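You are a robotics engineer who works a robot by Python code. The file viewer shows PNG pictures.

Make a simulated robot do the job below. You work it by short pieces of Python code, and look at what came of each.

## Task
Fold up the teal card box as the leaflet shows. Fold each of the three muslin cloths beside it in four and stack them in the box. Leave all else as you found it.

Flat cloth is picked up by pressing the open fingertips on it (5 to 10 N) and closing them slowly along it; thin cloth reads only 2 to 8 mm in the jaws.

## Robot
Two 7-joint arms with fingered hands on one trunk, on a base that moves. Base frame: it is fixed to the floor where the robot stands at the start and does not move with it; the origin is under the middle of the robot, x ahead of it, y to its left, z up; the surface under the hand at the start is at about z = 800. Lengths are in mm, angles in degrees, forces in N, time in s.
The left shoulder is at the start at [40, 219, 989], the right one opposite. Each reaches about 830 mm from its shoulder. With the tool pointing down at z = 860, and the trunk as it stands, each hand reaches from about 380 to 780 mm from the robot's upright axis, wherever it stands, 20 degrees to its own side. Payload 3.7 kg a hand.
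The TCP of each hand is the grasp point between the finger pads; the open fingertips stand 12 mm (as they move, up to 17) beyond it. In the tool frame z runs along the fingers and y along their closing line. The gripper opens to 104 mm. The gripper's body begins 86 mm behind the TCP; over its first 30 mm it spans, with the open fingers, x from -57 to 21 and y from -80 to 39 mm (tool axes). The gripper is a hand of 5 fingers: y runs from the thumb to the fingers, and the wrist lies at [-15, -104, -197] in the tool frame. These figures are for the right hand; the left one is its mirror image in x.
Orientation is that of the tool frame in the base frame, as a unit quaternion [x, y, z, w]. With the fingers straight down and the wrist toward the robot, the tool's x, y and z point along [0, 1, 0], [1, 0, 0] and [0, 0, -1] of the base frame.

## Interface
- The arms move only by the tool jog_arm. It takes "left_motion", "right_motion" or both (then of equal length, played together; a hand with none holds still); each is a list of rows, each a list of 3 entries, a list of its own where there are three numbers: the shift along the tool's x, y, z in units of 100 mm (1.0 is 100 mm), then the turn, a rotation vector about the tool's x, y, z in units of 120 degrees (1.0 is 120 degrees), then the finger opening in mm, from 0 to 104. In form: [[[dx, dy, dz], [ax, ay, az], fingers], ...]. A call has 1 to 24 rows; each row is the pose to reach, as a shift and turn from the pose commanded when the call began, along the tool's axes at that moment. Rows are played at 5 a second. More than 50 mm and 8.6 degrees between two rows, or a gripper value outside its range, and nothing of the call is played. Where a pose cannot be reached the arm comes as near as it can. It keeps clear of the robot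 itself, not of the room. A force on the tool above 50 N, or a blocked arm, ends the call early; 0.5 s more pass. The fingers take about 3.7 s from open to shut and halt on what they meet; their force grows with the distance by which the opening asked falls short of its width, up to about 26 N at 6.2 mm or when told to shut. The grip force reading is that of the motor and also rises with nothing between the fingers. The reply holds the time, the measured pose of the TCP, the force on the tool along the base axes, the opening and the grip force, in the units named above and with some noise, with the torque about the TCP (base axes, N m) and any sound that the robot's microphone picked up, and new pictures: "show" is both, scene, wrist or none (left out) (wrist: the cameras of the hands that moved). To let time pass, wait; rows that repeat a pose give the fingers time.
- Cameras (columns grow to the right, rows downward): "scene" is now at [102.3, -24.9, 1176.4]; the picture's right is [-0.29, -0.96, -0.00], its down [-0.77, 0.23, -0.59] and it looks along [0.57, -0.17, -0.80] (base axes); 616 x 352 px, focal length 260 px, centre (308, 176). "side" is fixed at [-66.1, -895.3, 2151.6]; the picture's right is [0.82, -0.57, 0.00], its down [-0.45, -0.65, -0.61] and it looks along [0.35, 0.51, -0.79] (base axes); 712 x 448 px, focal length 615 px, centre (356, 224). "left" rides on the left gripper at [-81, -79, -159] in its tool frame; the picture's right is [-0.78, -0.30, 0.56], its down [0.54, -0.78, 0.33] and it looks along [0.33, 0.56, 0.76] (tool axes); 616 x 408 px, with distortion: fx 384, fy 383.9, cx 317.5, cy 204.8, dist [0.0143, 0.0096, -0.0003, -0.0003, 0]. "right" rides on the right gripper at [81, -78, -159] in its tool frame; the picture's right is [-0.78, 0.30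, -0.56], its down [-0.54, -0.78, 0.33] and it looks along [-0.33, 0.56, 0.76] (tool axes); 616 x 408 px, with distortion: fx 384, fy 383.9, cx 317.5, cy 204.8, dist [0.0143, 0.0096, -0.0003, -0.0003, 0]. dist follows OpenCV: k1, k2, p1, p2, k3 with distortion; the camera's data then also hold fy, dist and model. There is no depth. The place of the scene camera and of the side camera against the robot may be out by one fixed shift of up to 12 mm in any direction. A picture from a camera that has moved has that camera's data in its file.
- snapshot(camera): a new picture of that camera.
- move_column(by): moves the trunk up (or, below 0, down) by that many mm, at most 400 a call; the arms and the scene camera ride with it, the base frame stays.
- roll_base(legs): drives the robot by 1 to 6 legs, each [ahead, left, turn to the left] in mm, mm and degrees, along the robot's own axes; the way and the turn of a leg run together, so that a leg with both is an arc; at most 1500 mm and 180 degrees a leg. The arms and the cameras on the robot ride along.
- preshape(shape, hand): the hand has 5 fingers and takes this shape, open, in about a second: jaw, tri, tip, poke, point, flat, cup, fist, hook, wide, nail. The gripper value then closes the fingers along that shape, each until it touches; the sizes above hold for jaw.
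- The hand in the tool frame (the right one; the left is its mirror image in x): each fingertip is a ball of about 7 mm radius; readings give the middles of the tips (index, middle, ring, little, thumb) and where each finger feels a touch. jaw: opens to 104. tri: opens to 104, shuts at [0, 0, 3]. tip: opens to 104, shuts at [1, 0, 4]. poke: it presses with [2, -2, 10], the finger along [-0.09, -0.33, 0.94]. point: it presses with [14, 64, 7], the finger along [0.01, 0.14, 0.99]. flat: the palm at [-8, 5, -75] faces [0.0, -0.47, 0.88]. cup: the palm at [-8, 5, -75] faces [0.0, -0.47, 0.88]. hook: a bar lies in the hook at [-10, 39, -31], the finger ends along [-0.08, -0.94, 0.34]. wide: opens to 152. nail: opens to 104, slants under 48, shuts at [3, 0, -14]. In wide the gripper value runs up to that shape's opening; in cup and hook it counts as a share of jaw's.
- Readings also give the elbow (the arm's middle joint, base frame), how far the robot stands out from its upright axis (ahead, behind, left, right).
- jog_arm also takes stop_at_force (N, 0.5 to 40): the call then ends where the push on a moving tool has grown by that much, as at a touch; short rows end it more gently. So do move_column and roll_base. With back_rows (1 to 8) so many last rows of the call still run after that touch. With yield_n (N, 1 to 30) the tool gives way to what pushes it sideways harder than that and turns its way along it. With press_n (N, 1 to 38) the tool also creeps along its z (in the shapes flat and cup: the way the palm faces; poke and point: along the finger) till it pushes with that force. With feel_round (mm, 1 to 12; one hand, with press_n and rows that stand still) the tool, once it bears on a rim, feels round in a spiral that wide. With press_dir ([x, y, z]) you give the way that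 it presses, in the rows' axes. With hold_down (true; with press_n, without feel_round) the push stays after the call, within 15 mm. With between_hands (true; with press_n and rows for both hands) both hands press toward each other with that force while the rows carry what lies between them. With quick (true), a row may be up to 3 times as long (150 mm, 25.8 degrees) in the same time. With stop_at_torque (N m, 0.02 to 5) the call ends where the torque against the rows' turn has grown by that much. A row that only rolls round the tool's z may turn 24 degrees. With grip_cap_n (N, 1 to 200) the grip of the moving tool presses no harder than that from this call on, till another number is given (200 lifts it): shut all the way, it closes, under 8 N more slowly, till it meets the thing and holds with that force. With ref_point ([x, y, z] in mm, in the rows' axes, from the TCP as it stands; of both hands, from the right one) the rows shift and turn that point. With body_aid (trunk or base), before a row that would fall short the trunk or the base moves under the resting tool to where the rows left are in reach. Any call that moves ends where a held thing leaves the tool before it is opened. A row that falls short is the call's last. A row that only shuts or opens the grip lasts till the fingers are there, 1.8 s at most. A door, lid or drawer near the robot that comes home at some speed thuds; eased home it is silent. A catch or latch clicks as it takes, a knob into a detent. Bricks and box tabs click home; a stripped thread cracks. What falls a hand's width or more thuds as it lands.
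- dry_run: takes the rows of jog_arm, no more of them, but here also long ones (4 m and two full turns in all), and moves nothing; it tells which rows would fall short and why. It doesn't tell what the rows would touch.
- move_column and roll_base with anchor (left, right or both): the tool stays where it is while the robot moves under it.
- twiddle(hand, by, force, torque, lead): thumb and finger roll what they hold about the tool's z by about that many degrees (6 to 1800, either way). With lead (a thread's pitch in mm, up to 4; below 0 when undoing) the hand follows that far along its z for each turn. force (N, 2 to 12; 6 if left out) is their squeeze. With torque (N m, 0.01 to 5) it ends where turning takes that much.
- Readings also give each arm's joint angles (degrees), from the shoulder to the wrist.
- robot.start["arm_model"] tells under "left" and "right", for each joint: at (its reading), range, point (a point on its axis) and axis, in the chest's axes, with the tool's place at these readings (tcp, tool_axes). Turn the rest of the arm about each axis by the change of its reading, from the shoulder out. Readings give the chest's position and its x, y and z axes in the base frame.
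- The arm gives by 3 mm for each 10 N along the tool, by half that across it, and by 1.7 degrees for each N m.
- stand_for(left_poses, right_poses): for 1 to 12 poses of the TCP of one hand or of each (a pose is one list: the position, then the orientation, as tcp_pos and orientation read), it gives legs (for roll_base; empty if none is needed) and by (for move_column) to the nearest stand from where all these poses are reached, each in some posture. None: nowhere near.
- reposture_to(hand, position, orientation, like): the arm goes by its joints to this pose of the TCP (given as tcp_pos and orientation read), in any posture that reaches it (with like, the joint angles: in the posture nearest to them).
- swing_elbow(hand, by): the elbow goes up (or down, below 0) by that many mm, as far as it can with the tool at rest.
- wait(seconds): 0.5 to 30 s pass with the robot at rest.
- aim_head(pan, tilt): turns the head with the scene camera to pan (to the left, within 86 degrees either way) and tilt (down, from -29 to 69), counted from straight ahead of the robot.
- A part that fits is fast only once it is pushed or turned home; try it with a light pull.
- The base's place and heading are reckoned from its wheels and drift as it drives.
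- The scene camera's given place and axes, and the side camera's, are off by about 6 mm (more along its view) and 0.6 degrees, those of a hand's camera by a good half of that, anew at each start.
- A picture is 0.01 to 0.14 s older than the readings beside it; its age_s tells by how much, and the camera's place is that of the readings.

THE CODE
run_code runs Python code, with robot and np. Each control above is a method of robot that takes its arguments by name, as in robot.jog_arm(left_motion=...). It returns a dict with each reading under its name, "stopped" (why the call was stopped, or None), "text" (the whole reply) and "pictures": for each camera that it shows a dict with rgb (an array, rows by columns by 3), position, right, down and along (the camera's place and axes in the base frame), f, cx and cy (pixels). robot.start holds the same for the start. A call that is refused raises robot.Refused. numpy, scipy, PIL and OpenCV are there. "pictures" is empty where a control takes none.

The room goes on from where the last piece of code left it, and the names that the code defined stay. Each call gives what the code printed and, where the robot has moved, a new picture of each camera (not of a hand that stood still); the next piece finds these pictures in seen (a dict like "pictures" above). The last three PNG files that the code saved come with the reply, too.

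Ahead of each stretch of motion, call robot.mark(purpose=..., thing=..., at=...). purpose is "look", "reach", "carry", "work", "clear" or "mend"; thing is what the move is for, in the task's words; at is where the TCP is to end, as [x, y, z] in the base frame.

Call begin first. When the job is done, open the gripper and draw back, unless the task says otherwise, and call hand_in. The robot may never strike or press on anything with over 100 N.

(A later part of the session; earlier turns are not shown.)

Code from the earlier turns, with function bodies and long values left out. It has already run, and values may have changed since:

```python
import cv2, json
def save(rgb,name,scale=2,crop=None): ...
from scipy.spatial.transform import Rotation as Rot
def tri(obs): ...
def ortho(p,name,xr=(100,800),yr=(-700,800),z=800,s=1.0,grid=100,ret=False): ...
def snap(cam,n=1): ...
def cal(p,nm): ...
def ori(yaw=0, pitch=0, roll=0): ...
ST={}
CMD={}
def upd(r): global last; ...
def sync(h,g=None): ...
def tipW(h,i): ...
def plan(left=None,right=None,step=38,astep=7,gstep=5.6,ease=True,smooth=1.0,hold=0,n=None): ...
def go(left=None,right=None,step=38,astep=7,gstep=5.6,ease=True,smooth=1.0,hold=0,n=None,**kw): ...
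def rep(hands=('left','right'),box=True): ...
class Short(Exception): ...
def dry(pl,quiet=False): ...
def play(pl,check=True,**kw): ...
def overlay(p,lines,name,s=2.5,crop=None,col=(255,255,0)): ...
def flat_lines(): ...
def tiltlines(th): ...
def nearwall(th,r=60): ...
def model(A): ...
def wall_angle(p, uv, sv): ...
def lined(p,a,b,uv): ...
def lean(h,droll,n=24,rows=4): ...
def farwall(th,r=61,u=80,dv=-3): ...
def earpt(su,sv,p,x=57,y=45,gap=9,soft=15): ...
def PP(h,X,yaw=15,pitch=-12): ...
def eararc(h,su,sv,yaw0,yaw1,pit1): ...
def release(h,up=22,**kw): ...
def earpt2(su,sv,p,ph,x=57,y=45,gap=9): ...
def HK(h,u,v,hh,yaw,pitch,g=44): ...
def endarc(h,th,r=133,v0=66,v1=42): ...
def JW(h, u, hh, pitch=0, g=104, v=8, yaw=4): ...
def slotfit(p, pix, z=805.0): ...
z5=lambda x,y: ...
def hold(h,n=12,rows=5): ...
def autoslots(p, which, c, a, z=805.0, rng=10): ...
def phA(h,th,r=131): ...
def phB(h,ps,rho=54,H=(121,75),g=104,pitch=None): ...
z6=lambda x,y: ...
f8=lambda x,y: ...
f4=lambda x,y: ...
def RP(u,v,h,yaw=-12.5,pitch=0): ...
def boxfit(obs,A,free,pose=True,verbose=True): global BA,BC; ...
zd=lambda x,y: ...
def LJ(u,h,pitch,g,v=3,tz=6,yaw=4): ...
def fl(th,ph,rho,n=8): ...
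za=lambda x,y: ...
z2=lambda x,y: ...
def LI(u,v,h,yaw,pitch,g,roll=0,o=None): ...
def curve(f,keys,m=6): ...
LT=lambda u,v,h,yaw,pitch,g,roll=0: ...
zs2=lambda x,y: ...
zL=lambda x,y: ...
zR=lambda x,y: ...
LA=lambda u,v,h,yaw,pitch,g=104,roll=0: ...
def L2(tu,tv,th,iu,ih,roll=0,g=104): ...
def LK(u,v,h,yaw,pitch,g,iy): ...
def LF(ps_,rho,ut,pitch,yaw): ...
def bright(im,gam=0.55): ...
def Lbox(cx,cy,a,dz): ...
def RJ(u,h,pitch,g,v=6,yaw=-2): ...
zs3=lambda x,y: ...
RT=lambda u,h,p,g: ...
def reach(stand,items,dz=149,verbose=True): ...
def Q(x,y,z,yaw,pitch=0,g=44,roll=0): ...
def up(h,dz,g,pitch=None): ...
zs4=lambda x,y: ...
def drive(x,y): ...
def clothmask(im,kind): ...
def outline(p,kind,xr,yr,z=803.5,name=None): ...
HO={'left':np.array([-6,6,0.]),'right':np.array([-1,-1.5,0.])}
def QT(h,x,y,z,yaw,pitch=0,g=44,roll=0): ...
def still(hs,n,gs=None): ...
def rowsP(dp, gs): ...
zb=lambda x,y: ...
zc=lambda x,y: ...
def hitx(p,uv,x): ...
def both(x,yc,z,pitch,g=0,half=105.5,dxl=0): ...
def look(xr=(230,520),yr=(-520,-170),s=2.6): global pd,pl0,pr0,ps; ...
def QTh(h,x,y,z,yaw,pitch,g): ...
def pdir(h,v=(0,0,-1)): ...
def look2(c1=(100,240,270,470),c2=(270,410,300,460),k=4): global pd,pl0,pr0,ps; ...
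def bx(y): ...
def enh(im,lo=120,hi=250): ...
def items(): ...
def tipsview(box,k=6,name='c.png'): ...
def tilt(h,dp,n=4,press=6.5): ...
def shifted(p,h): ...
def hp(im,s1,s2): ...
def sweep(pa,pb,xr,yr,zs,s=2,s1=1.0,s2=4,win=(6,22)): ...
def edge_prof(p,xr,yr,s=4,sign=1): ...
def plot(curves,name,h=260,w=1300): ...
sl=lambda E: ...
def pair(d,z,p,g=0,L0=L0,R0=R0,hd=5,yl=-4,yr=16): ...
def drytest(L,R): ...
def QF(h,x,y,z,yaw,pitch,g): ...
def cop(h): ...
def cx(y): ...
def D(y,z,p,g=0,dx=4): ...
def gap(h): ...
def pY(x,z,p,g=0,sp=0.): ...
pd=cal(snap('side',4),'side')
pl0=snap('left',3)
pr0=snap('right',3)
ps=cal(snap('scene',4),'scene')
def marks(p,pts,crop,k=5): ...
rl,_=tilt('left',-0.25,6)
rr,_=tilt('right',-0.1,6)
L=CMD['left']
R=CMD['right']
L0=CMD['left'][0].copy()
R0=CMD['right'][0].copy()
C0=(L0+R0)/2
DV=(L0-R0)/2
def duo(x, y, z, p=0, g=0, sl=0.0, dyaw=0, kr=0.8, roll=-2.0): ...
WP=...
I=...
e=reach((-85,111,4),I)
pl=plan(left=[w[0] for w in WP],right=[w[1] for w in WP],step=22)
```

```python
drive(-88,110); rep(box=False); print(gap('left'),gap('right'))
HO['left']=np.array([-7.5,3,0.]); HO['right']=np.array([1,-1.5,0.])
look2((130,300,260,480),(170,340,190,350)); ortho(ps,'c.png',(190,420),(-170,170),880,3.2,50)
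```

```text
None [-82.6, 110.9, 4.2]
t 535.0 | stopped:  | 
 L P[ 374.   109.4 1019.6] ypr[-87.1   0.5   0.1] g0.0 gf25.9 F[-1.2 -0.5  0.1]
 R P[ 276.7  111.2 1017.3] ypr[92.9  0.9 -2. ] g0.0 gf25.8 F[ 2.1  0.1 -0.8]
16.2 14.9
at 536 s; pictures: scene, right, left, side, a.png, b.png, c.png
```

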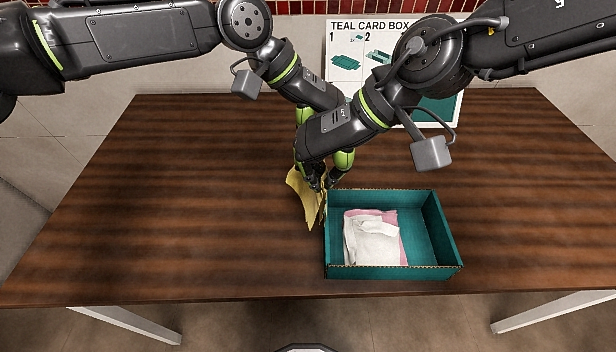

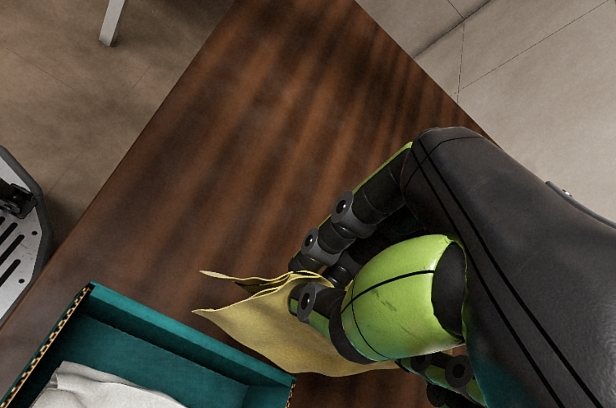

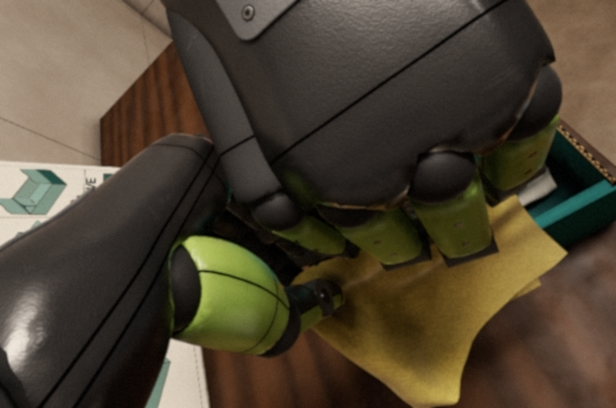

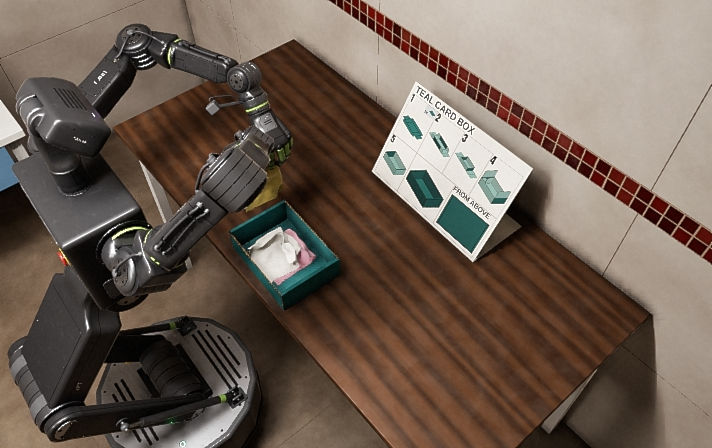

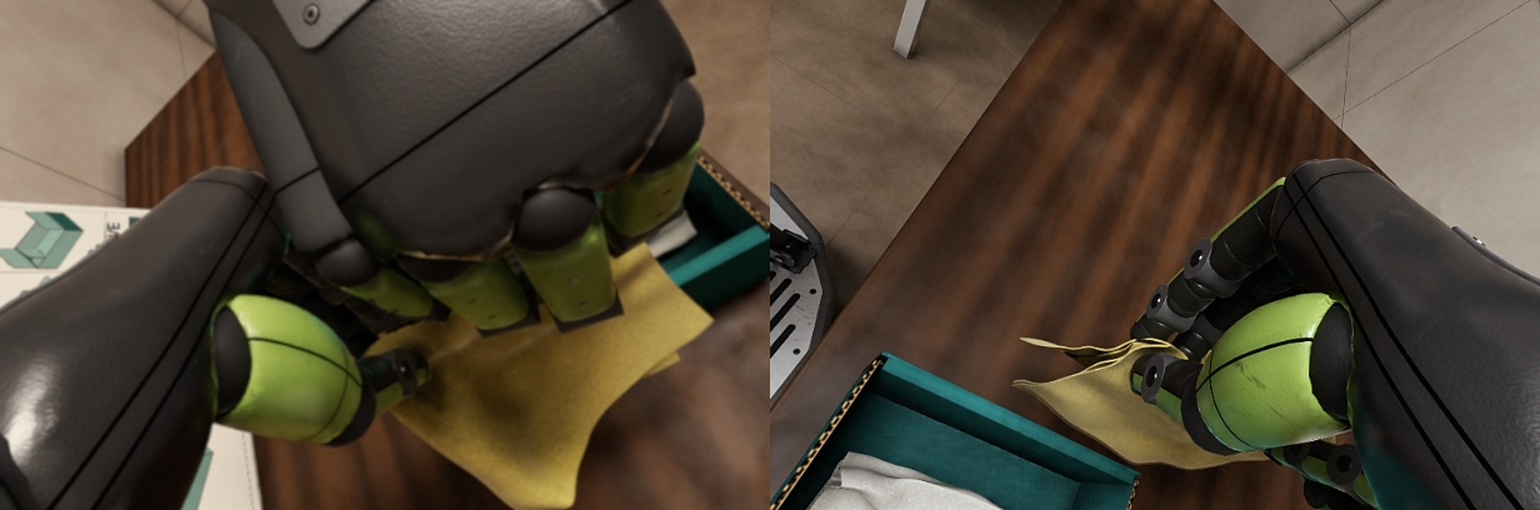

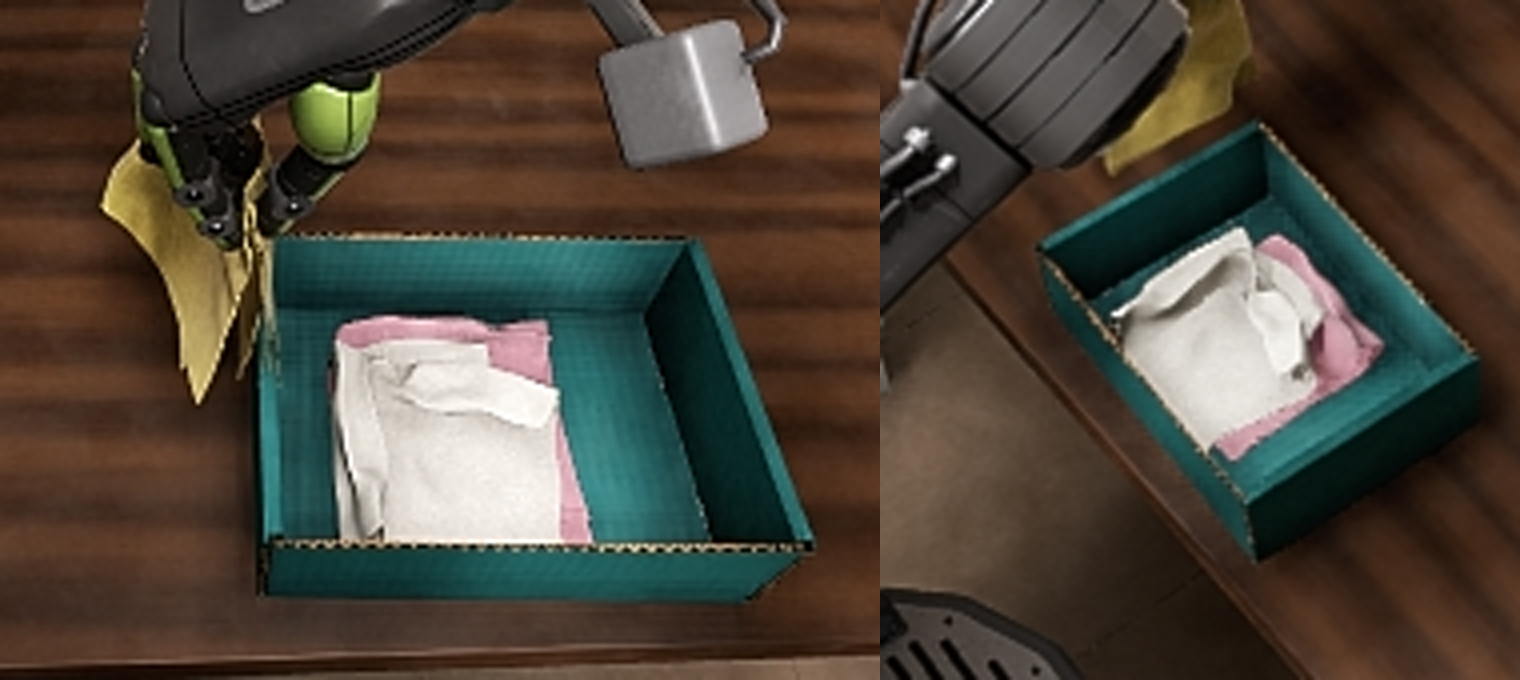

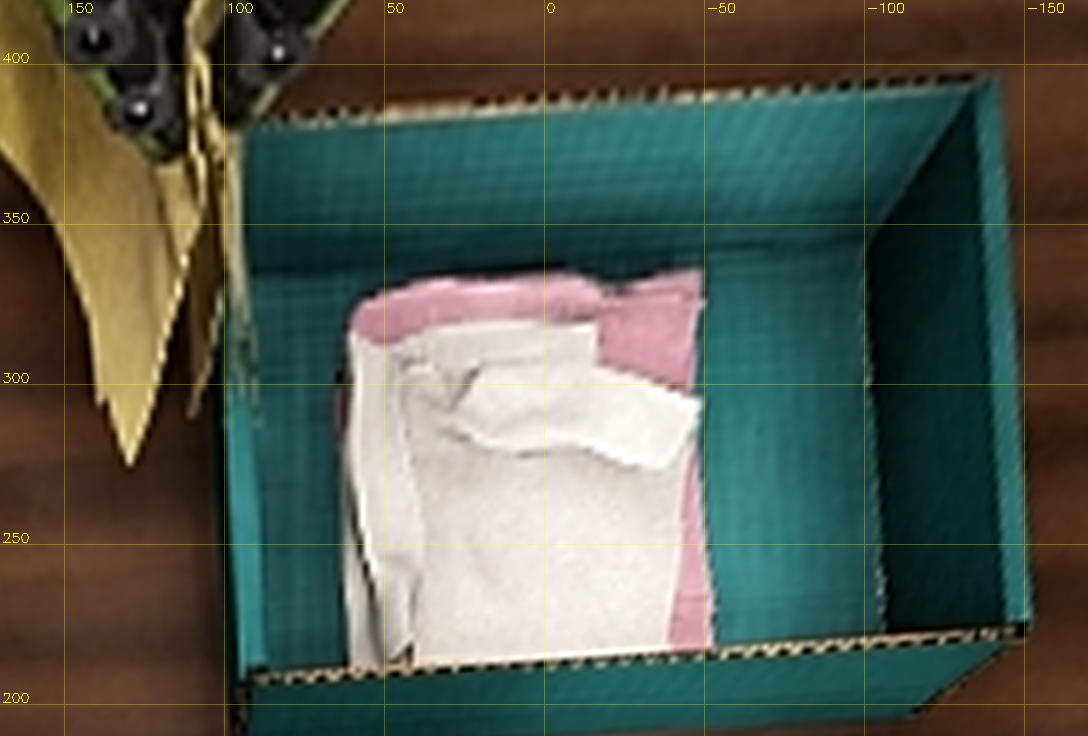

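```python
HO['right']=np.array([5,-1.5,0.])
L=shifted(pl0,'left'); R=shifted(cal(pr0,'right'),'right')
print('+y flap near',tri([(ps,309.5,230.5),(R,200,271)]), tri([(ps,309.5,230.5),(L,568,254)]))
print('-y flap near',tri([(ps,328.7,227),(R,191,311)]),tri([(ps,328.7,227),(pd,190+(1112-880)/4,170+175/4)]))
print('+y flap far',tri([(ps,285.8,182),(L,450,407)]))
for h in ST: print(h,[(tipW(h,i)+HO[h]).round(0) for i in (0,1,4)])
tipsview((270,140,360,240),9)
```

```text
+y flap near (array([258.3, 127.5, 910.2]), [np.float64(1.9), np.float64(1.9)]) (array([260.7, 126.6, 911. ]), [np.float64(2.3), np.float64(2.3)])
-y flap near (array([260.5,  94.8, 927.9]), [np.float64(0.8), np.float64(0.8)]) (array([269.2,  93.3, 910.6]), [np.float64(0.3), np.float64(0.3)])
+y flap far (array([357.8, 181.7, 928.3]), [np.float64(2.3), np.float64(2.3)])
left [array([ 361.,  107., 1014.]), array([ 380.,  111., 1016.]), array([ 364.,  123., 1016.])]
right [array([ 276.,  113., 1013.]), array([ 293.,  113., 1013.]), array([ 283.,  100., 1014.])]
at 536 s; pictures: c.png
```

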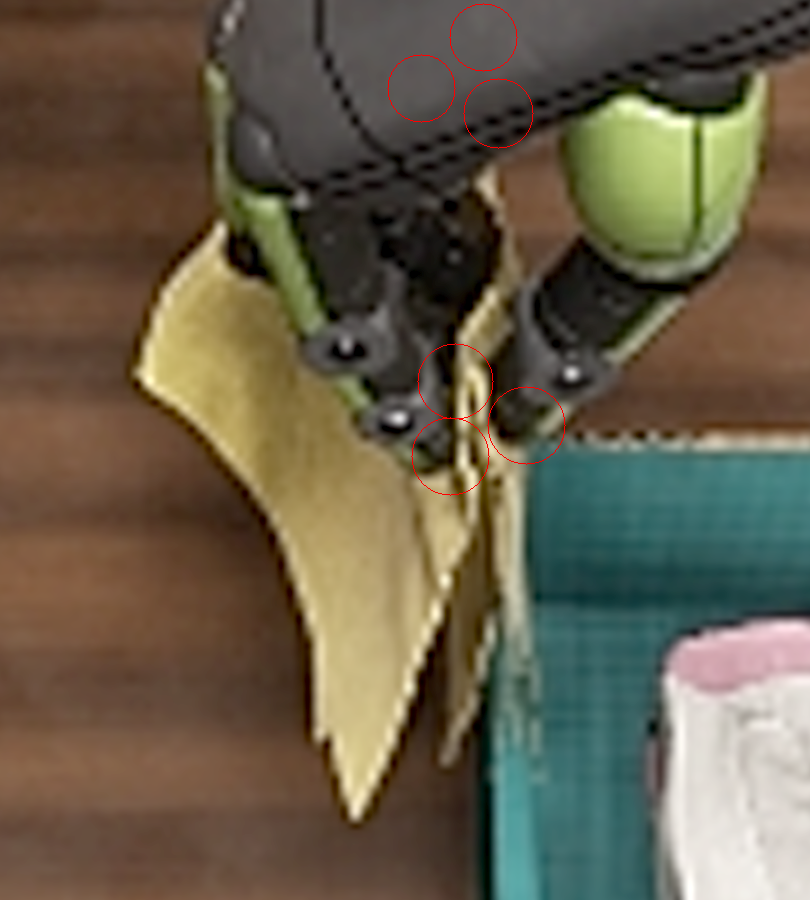

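```python
robot.mark(purpose='carry',thing='yellow muslin cloth onto the stack in the box',at=[294,-60,852])
def Y(y,z,p,g=0,x=294.,sl=5.): return duo(x,y,z,p,g,sl=sl,dyaw=2.6,kr=0.8,roll=-2)
WP=[Y(80,1014,2,x=304,sl=4),Y(60,992,5,x=295),Y(58,958,8),Y(44,940,10),Y(22,920,12)]
pl=plan(left=[w[0] for w in WP],right=[w[1] for w in WP],step=17); print(len(pl['left']))
WP2=[Y(-8,893,15),Y(-35,870,18),Y(-60,852,20),Y(-76,862,19,32),Y(-70,930,10,32)]
print(dry({'left':pl['left']+[w[0] for w in WP2],'right':pl['right']+[w[1] for w in WP2]}))
play(pl); rep(box=False); print(gap('left'),gap('right'))
look2((130,300,260,480),(170,340,190,350))
```

```text
11
dry: every row is in reach
True
t 538.6 | stopped:  | 
 L P[341.5  21.3 921.4] ypr[-86.5  12.4   0.4] g0.0 gf26.2 F[0.4 0.2 0. ]
 R P[247.   23.7 918.7] ypr[94.1 -8.7 -1.8] g0.0 gf25.9 F[ 0.8 -0.1 -0.3]
16.2 14.9
at 539 s; pictures: scene, right, left, side, a.png, b.png
```

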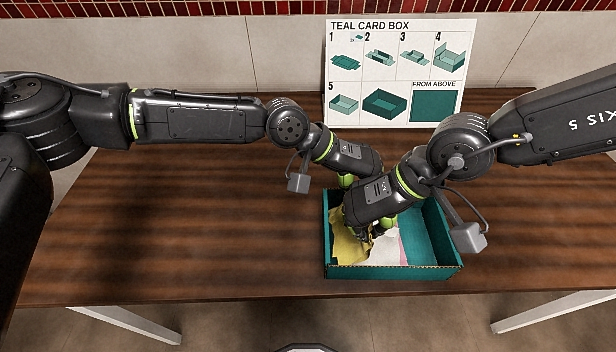

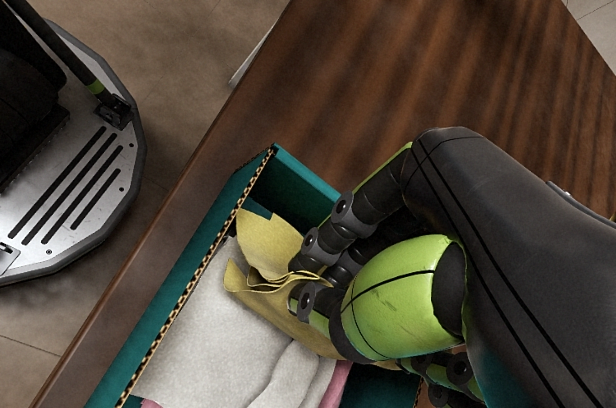

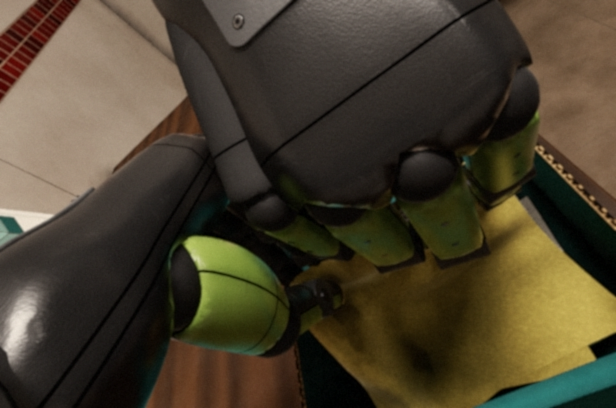

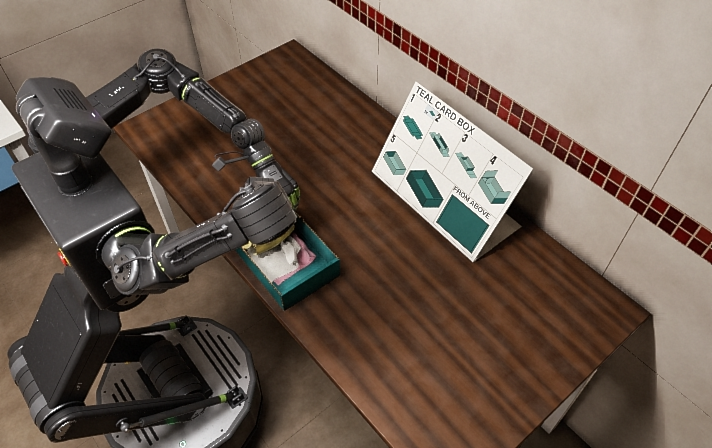

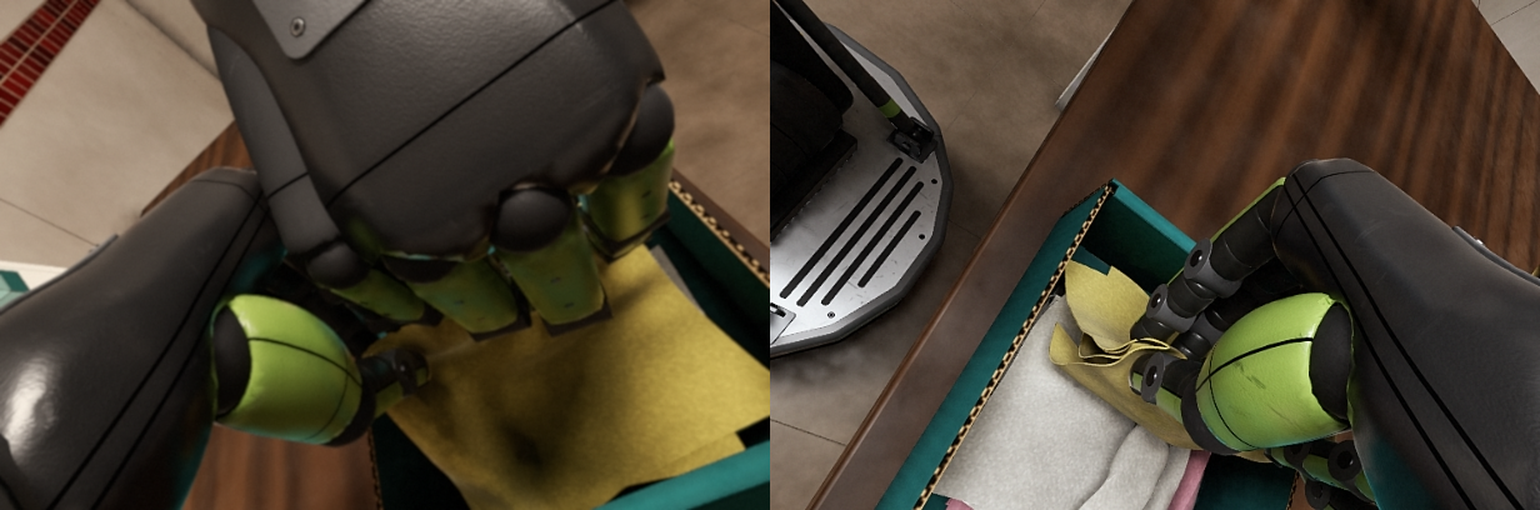

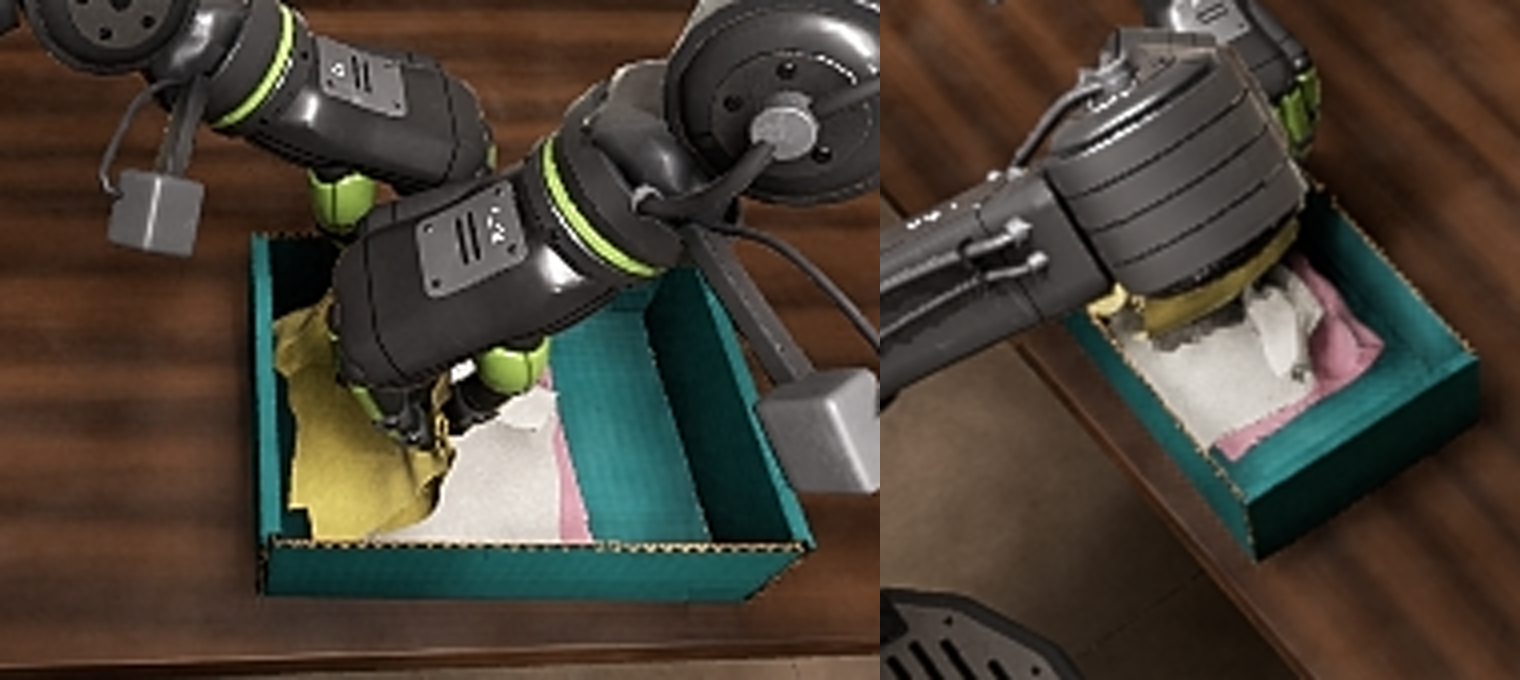

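```python
WP=[Y(-8,895,15),Y(-35,872,18),Y(-60,852,20)]
pl=plan(left=[w[0] for w in WP],right=[w[1] for w in WP],step=15); print(len(pl['left']))
play(pl); rep(box=False); print(gap('left'),gap('right'))
look2((130,300,260,480),(170,340,190,350))
```

```text
9
t 540.9 | stopped:  | 
 L P[341.4 -60.7 852.7] ypr[-86.5  20.4   0.7] g0.0 gf26.1 F[-0.7  0.2  0. ]
 R P[247.3 -58.4 850.2] ypr[ 94.1 -15.3  -1.9] g0.0 gf26.0 F[ 1.4  0.  -0.1]
16.2 14.0
at 541 s; pictures: scene, right, left, side, a.png, b.png
```

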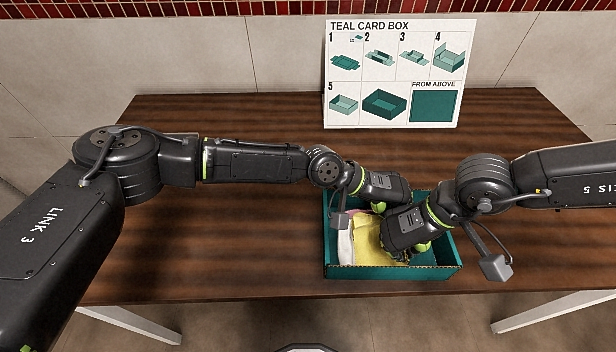

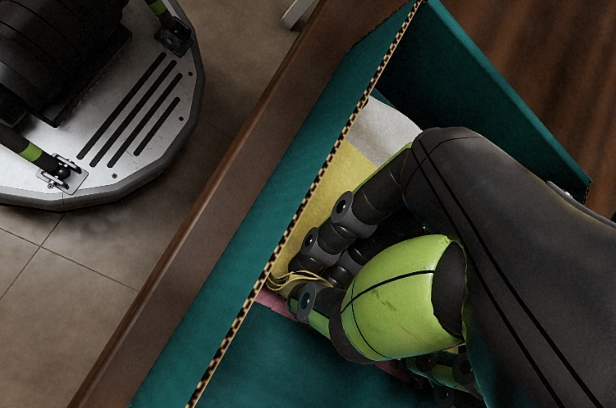

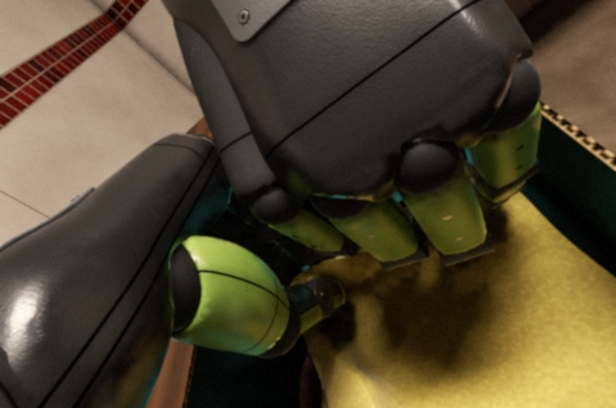

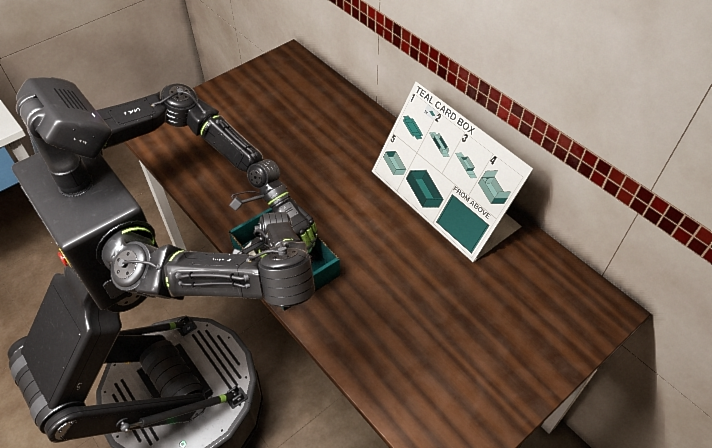

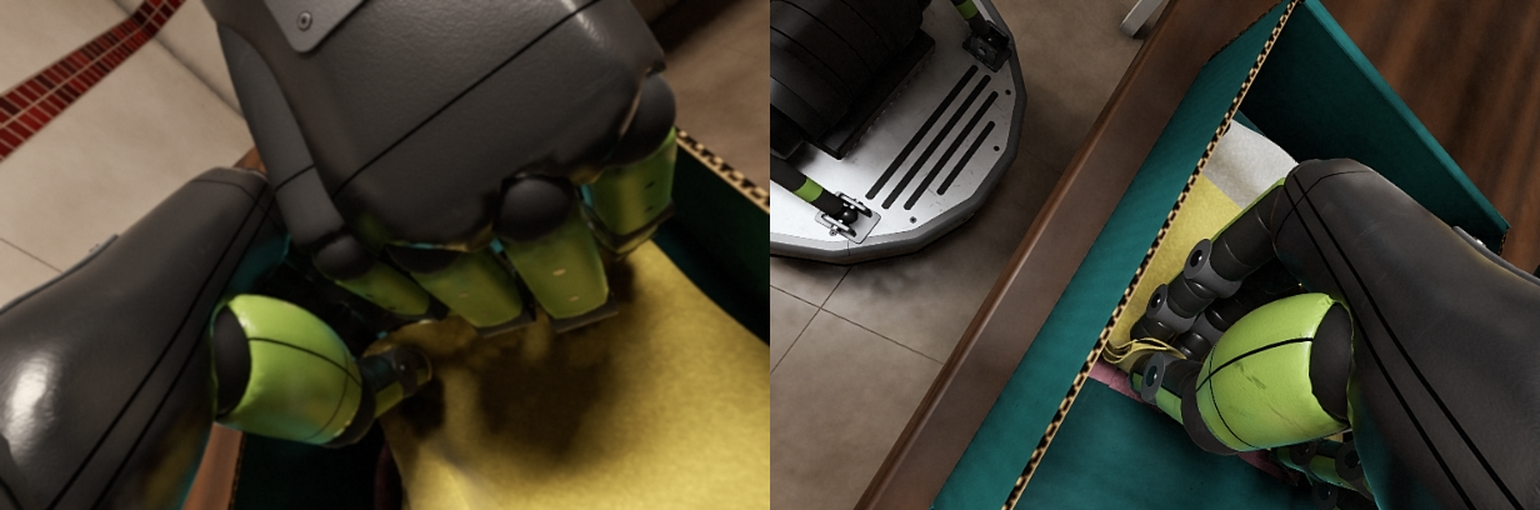

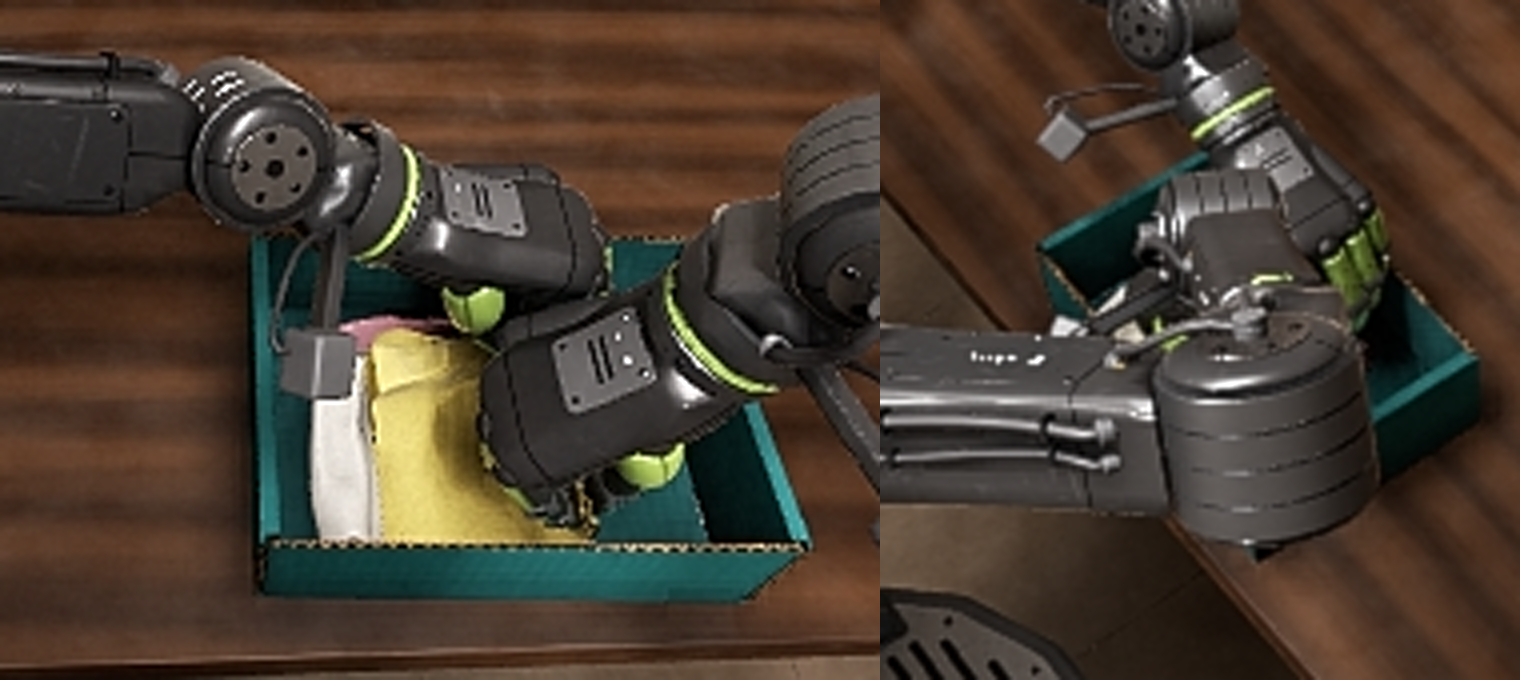

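```python
robot.mark(purpose='clear',thing='yellow muslin cloth',at=[294,-66,960])
WP=[Y(-65,853,20,22,sl=5.5),Y(-69,859,19,32,sl=5.5),Y(-69,885,16,32,sl=5),Y(-64,925,10,32,sl=3)]
pl=plan(left=[w[0] for w in WP]+[QT('left',348,10,955,-78,5,36),QT('left',362,165,965,-52,2,42)],right=[w[1] for w in WP]+[QT('right',245,-110,950,90,-3,36),QT('right',262,-205,965,64,0,42)],step=24,smooth=0.5); print(len(pl['left']))
play(pl); rep(box=False)
look2((130,300,260,480),(170,340,190,350)); ortho(ps,'c.png',(190,420),(-170,130),835,3.5,50)
```

```text
20
t 546.4 | stopped:  | 
 L P[369.9 163.1 964.7] ypr[-52.1   2.3   0.1] g40.5 gf0.0 F[ 0.3  0.  -0.1]
 R P[ 257.5 -202.2  964.4] ypr[63.9 -0.1  0.1] g42.2 gf0.0 F[ 0.5 -0.3 -0.2]
at 546 s; pictures: scene, right, left, side, a.png, b.png, c.png
```

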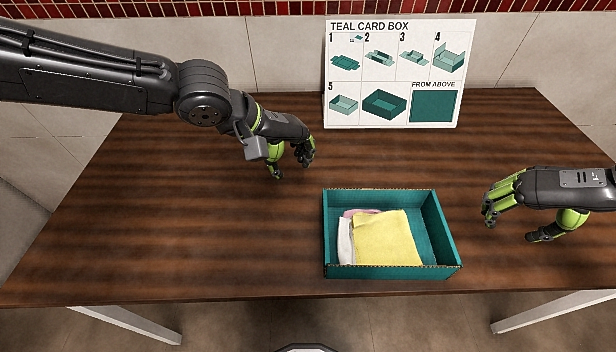

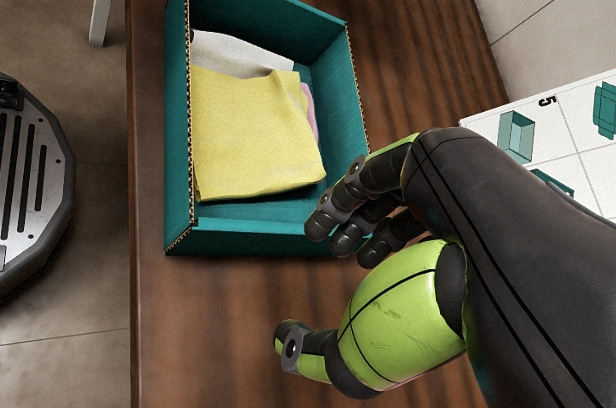

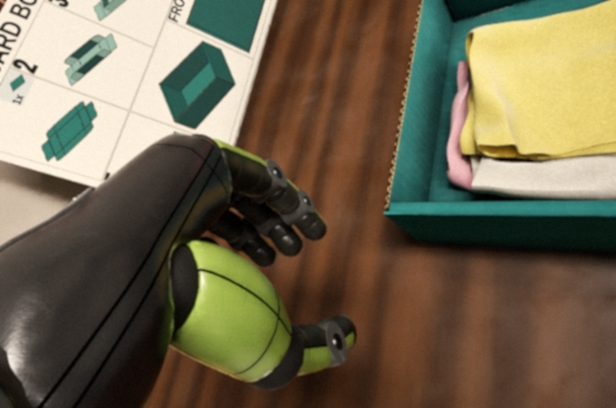

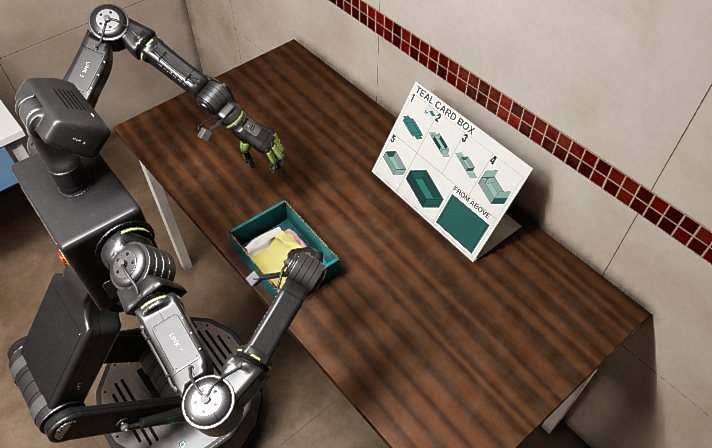

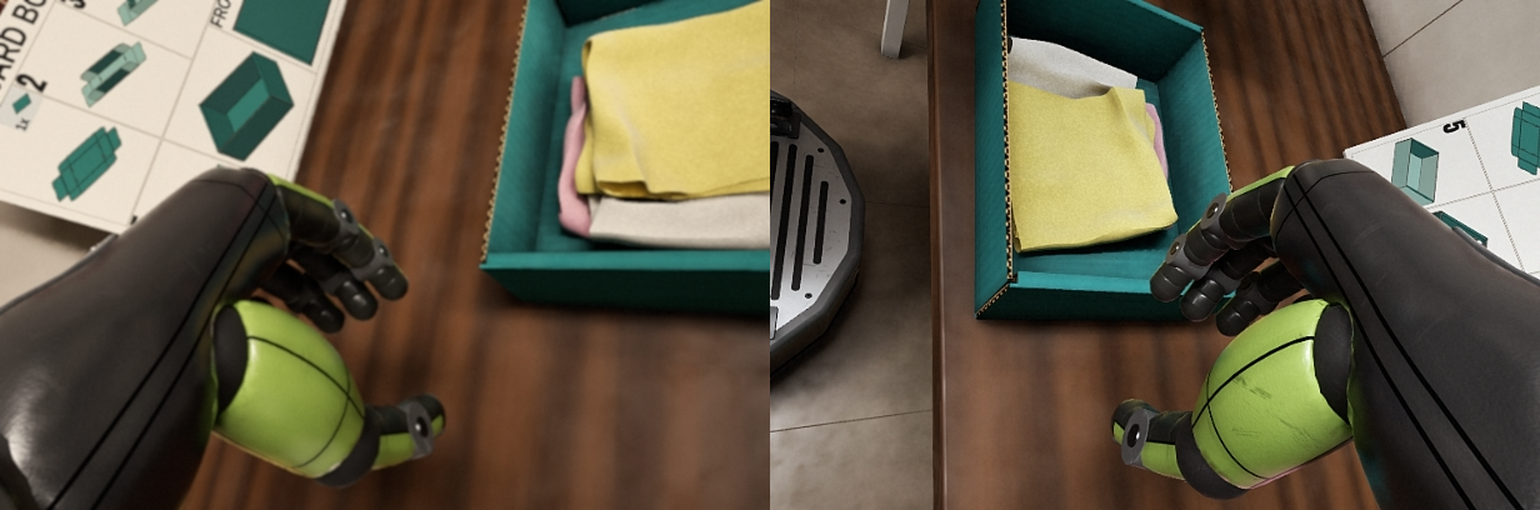

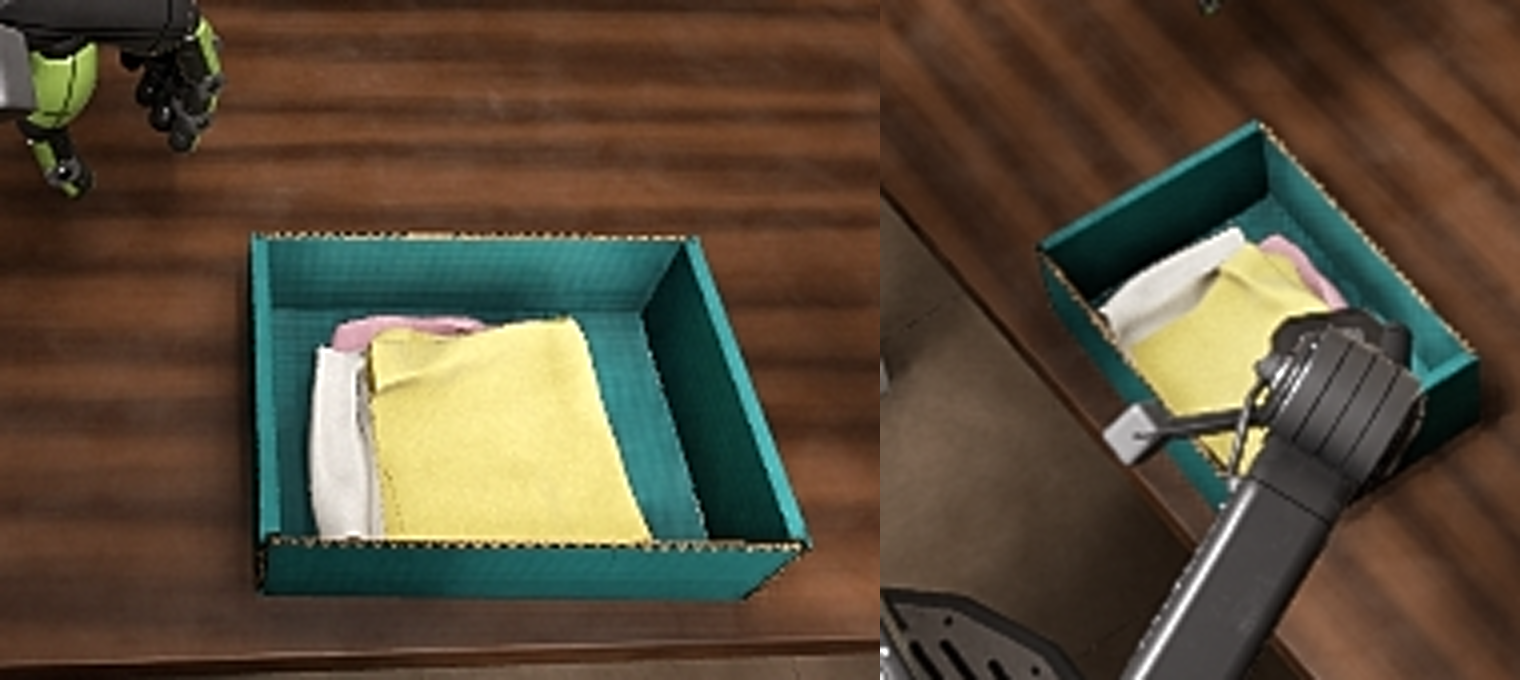

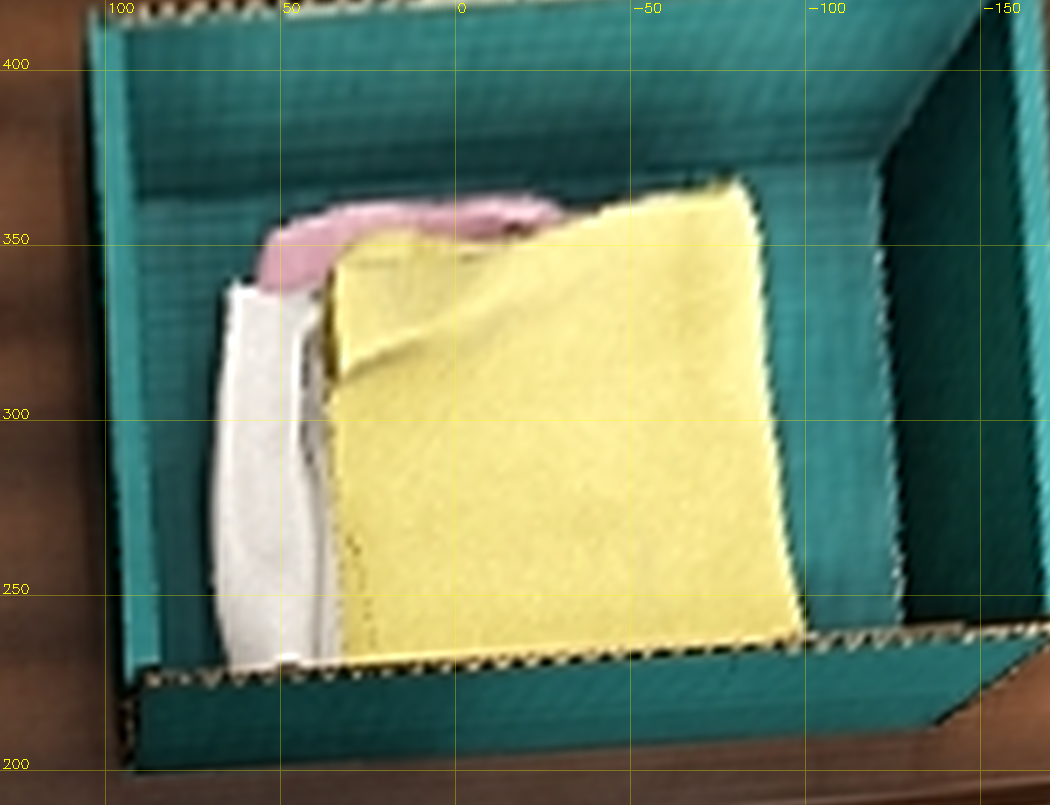

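```python
pl0=snap('left',6); pr0=snap('right',6); ps=cal(snap('scene',6),'scene'); pd=cal(snap('side',6),'side')
save(bright(pl0['rgb'],0.9),'a.png',5,(380,0,616,260))
save(bright(pr0['rgb'],0.9),'b.png',4.5,(150,0,390,260))
save(np.hstack([cv2.resize(ps['rgb'][180:285,315:470],None,fx=6,fy=6,interpolation=cv2.INTER_CUBIC),cv2.resize(pd['rgb'][195:300,225:345],None,fx=6,fy=6,interpolation=cv2.INTER_CUBIC)]),'c.png',1)
```

```text
at 546 s; pictures: a.png, b.png, c.png
```

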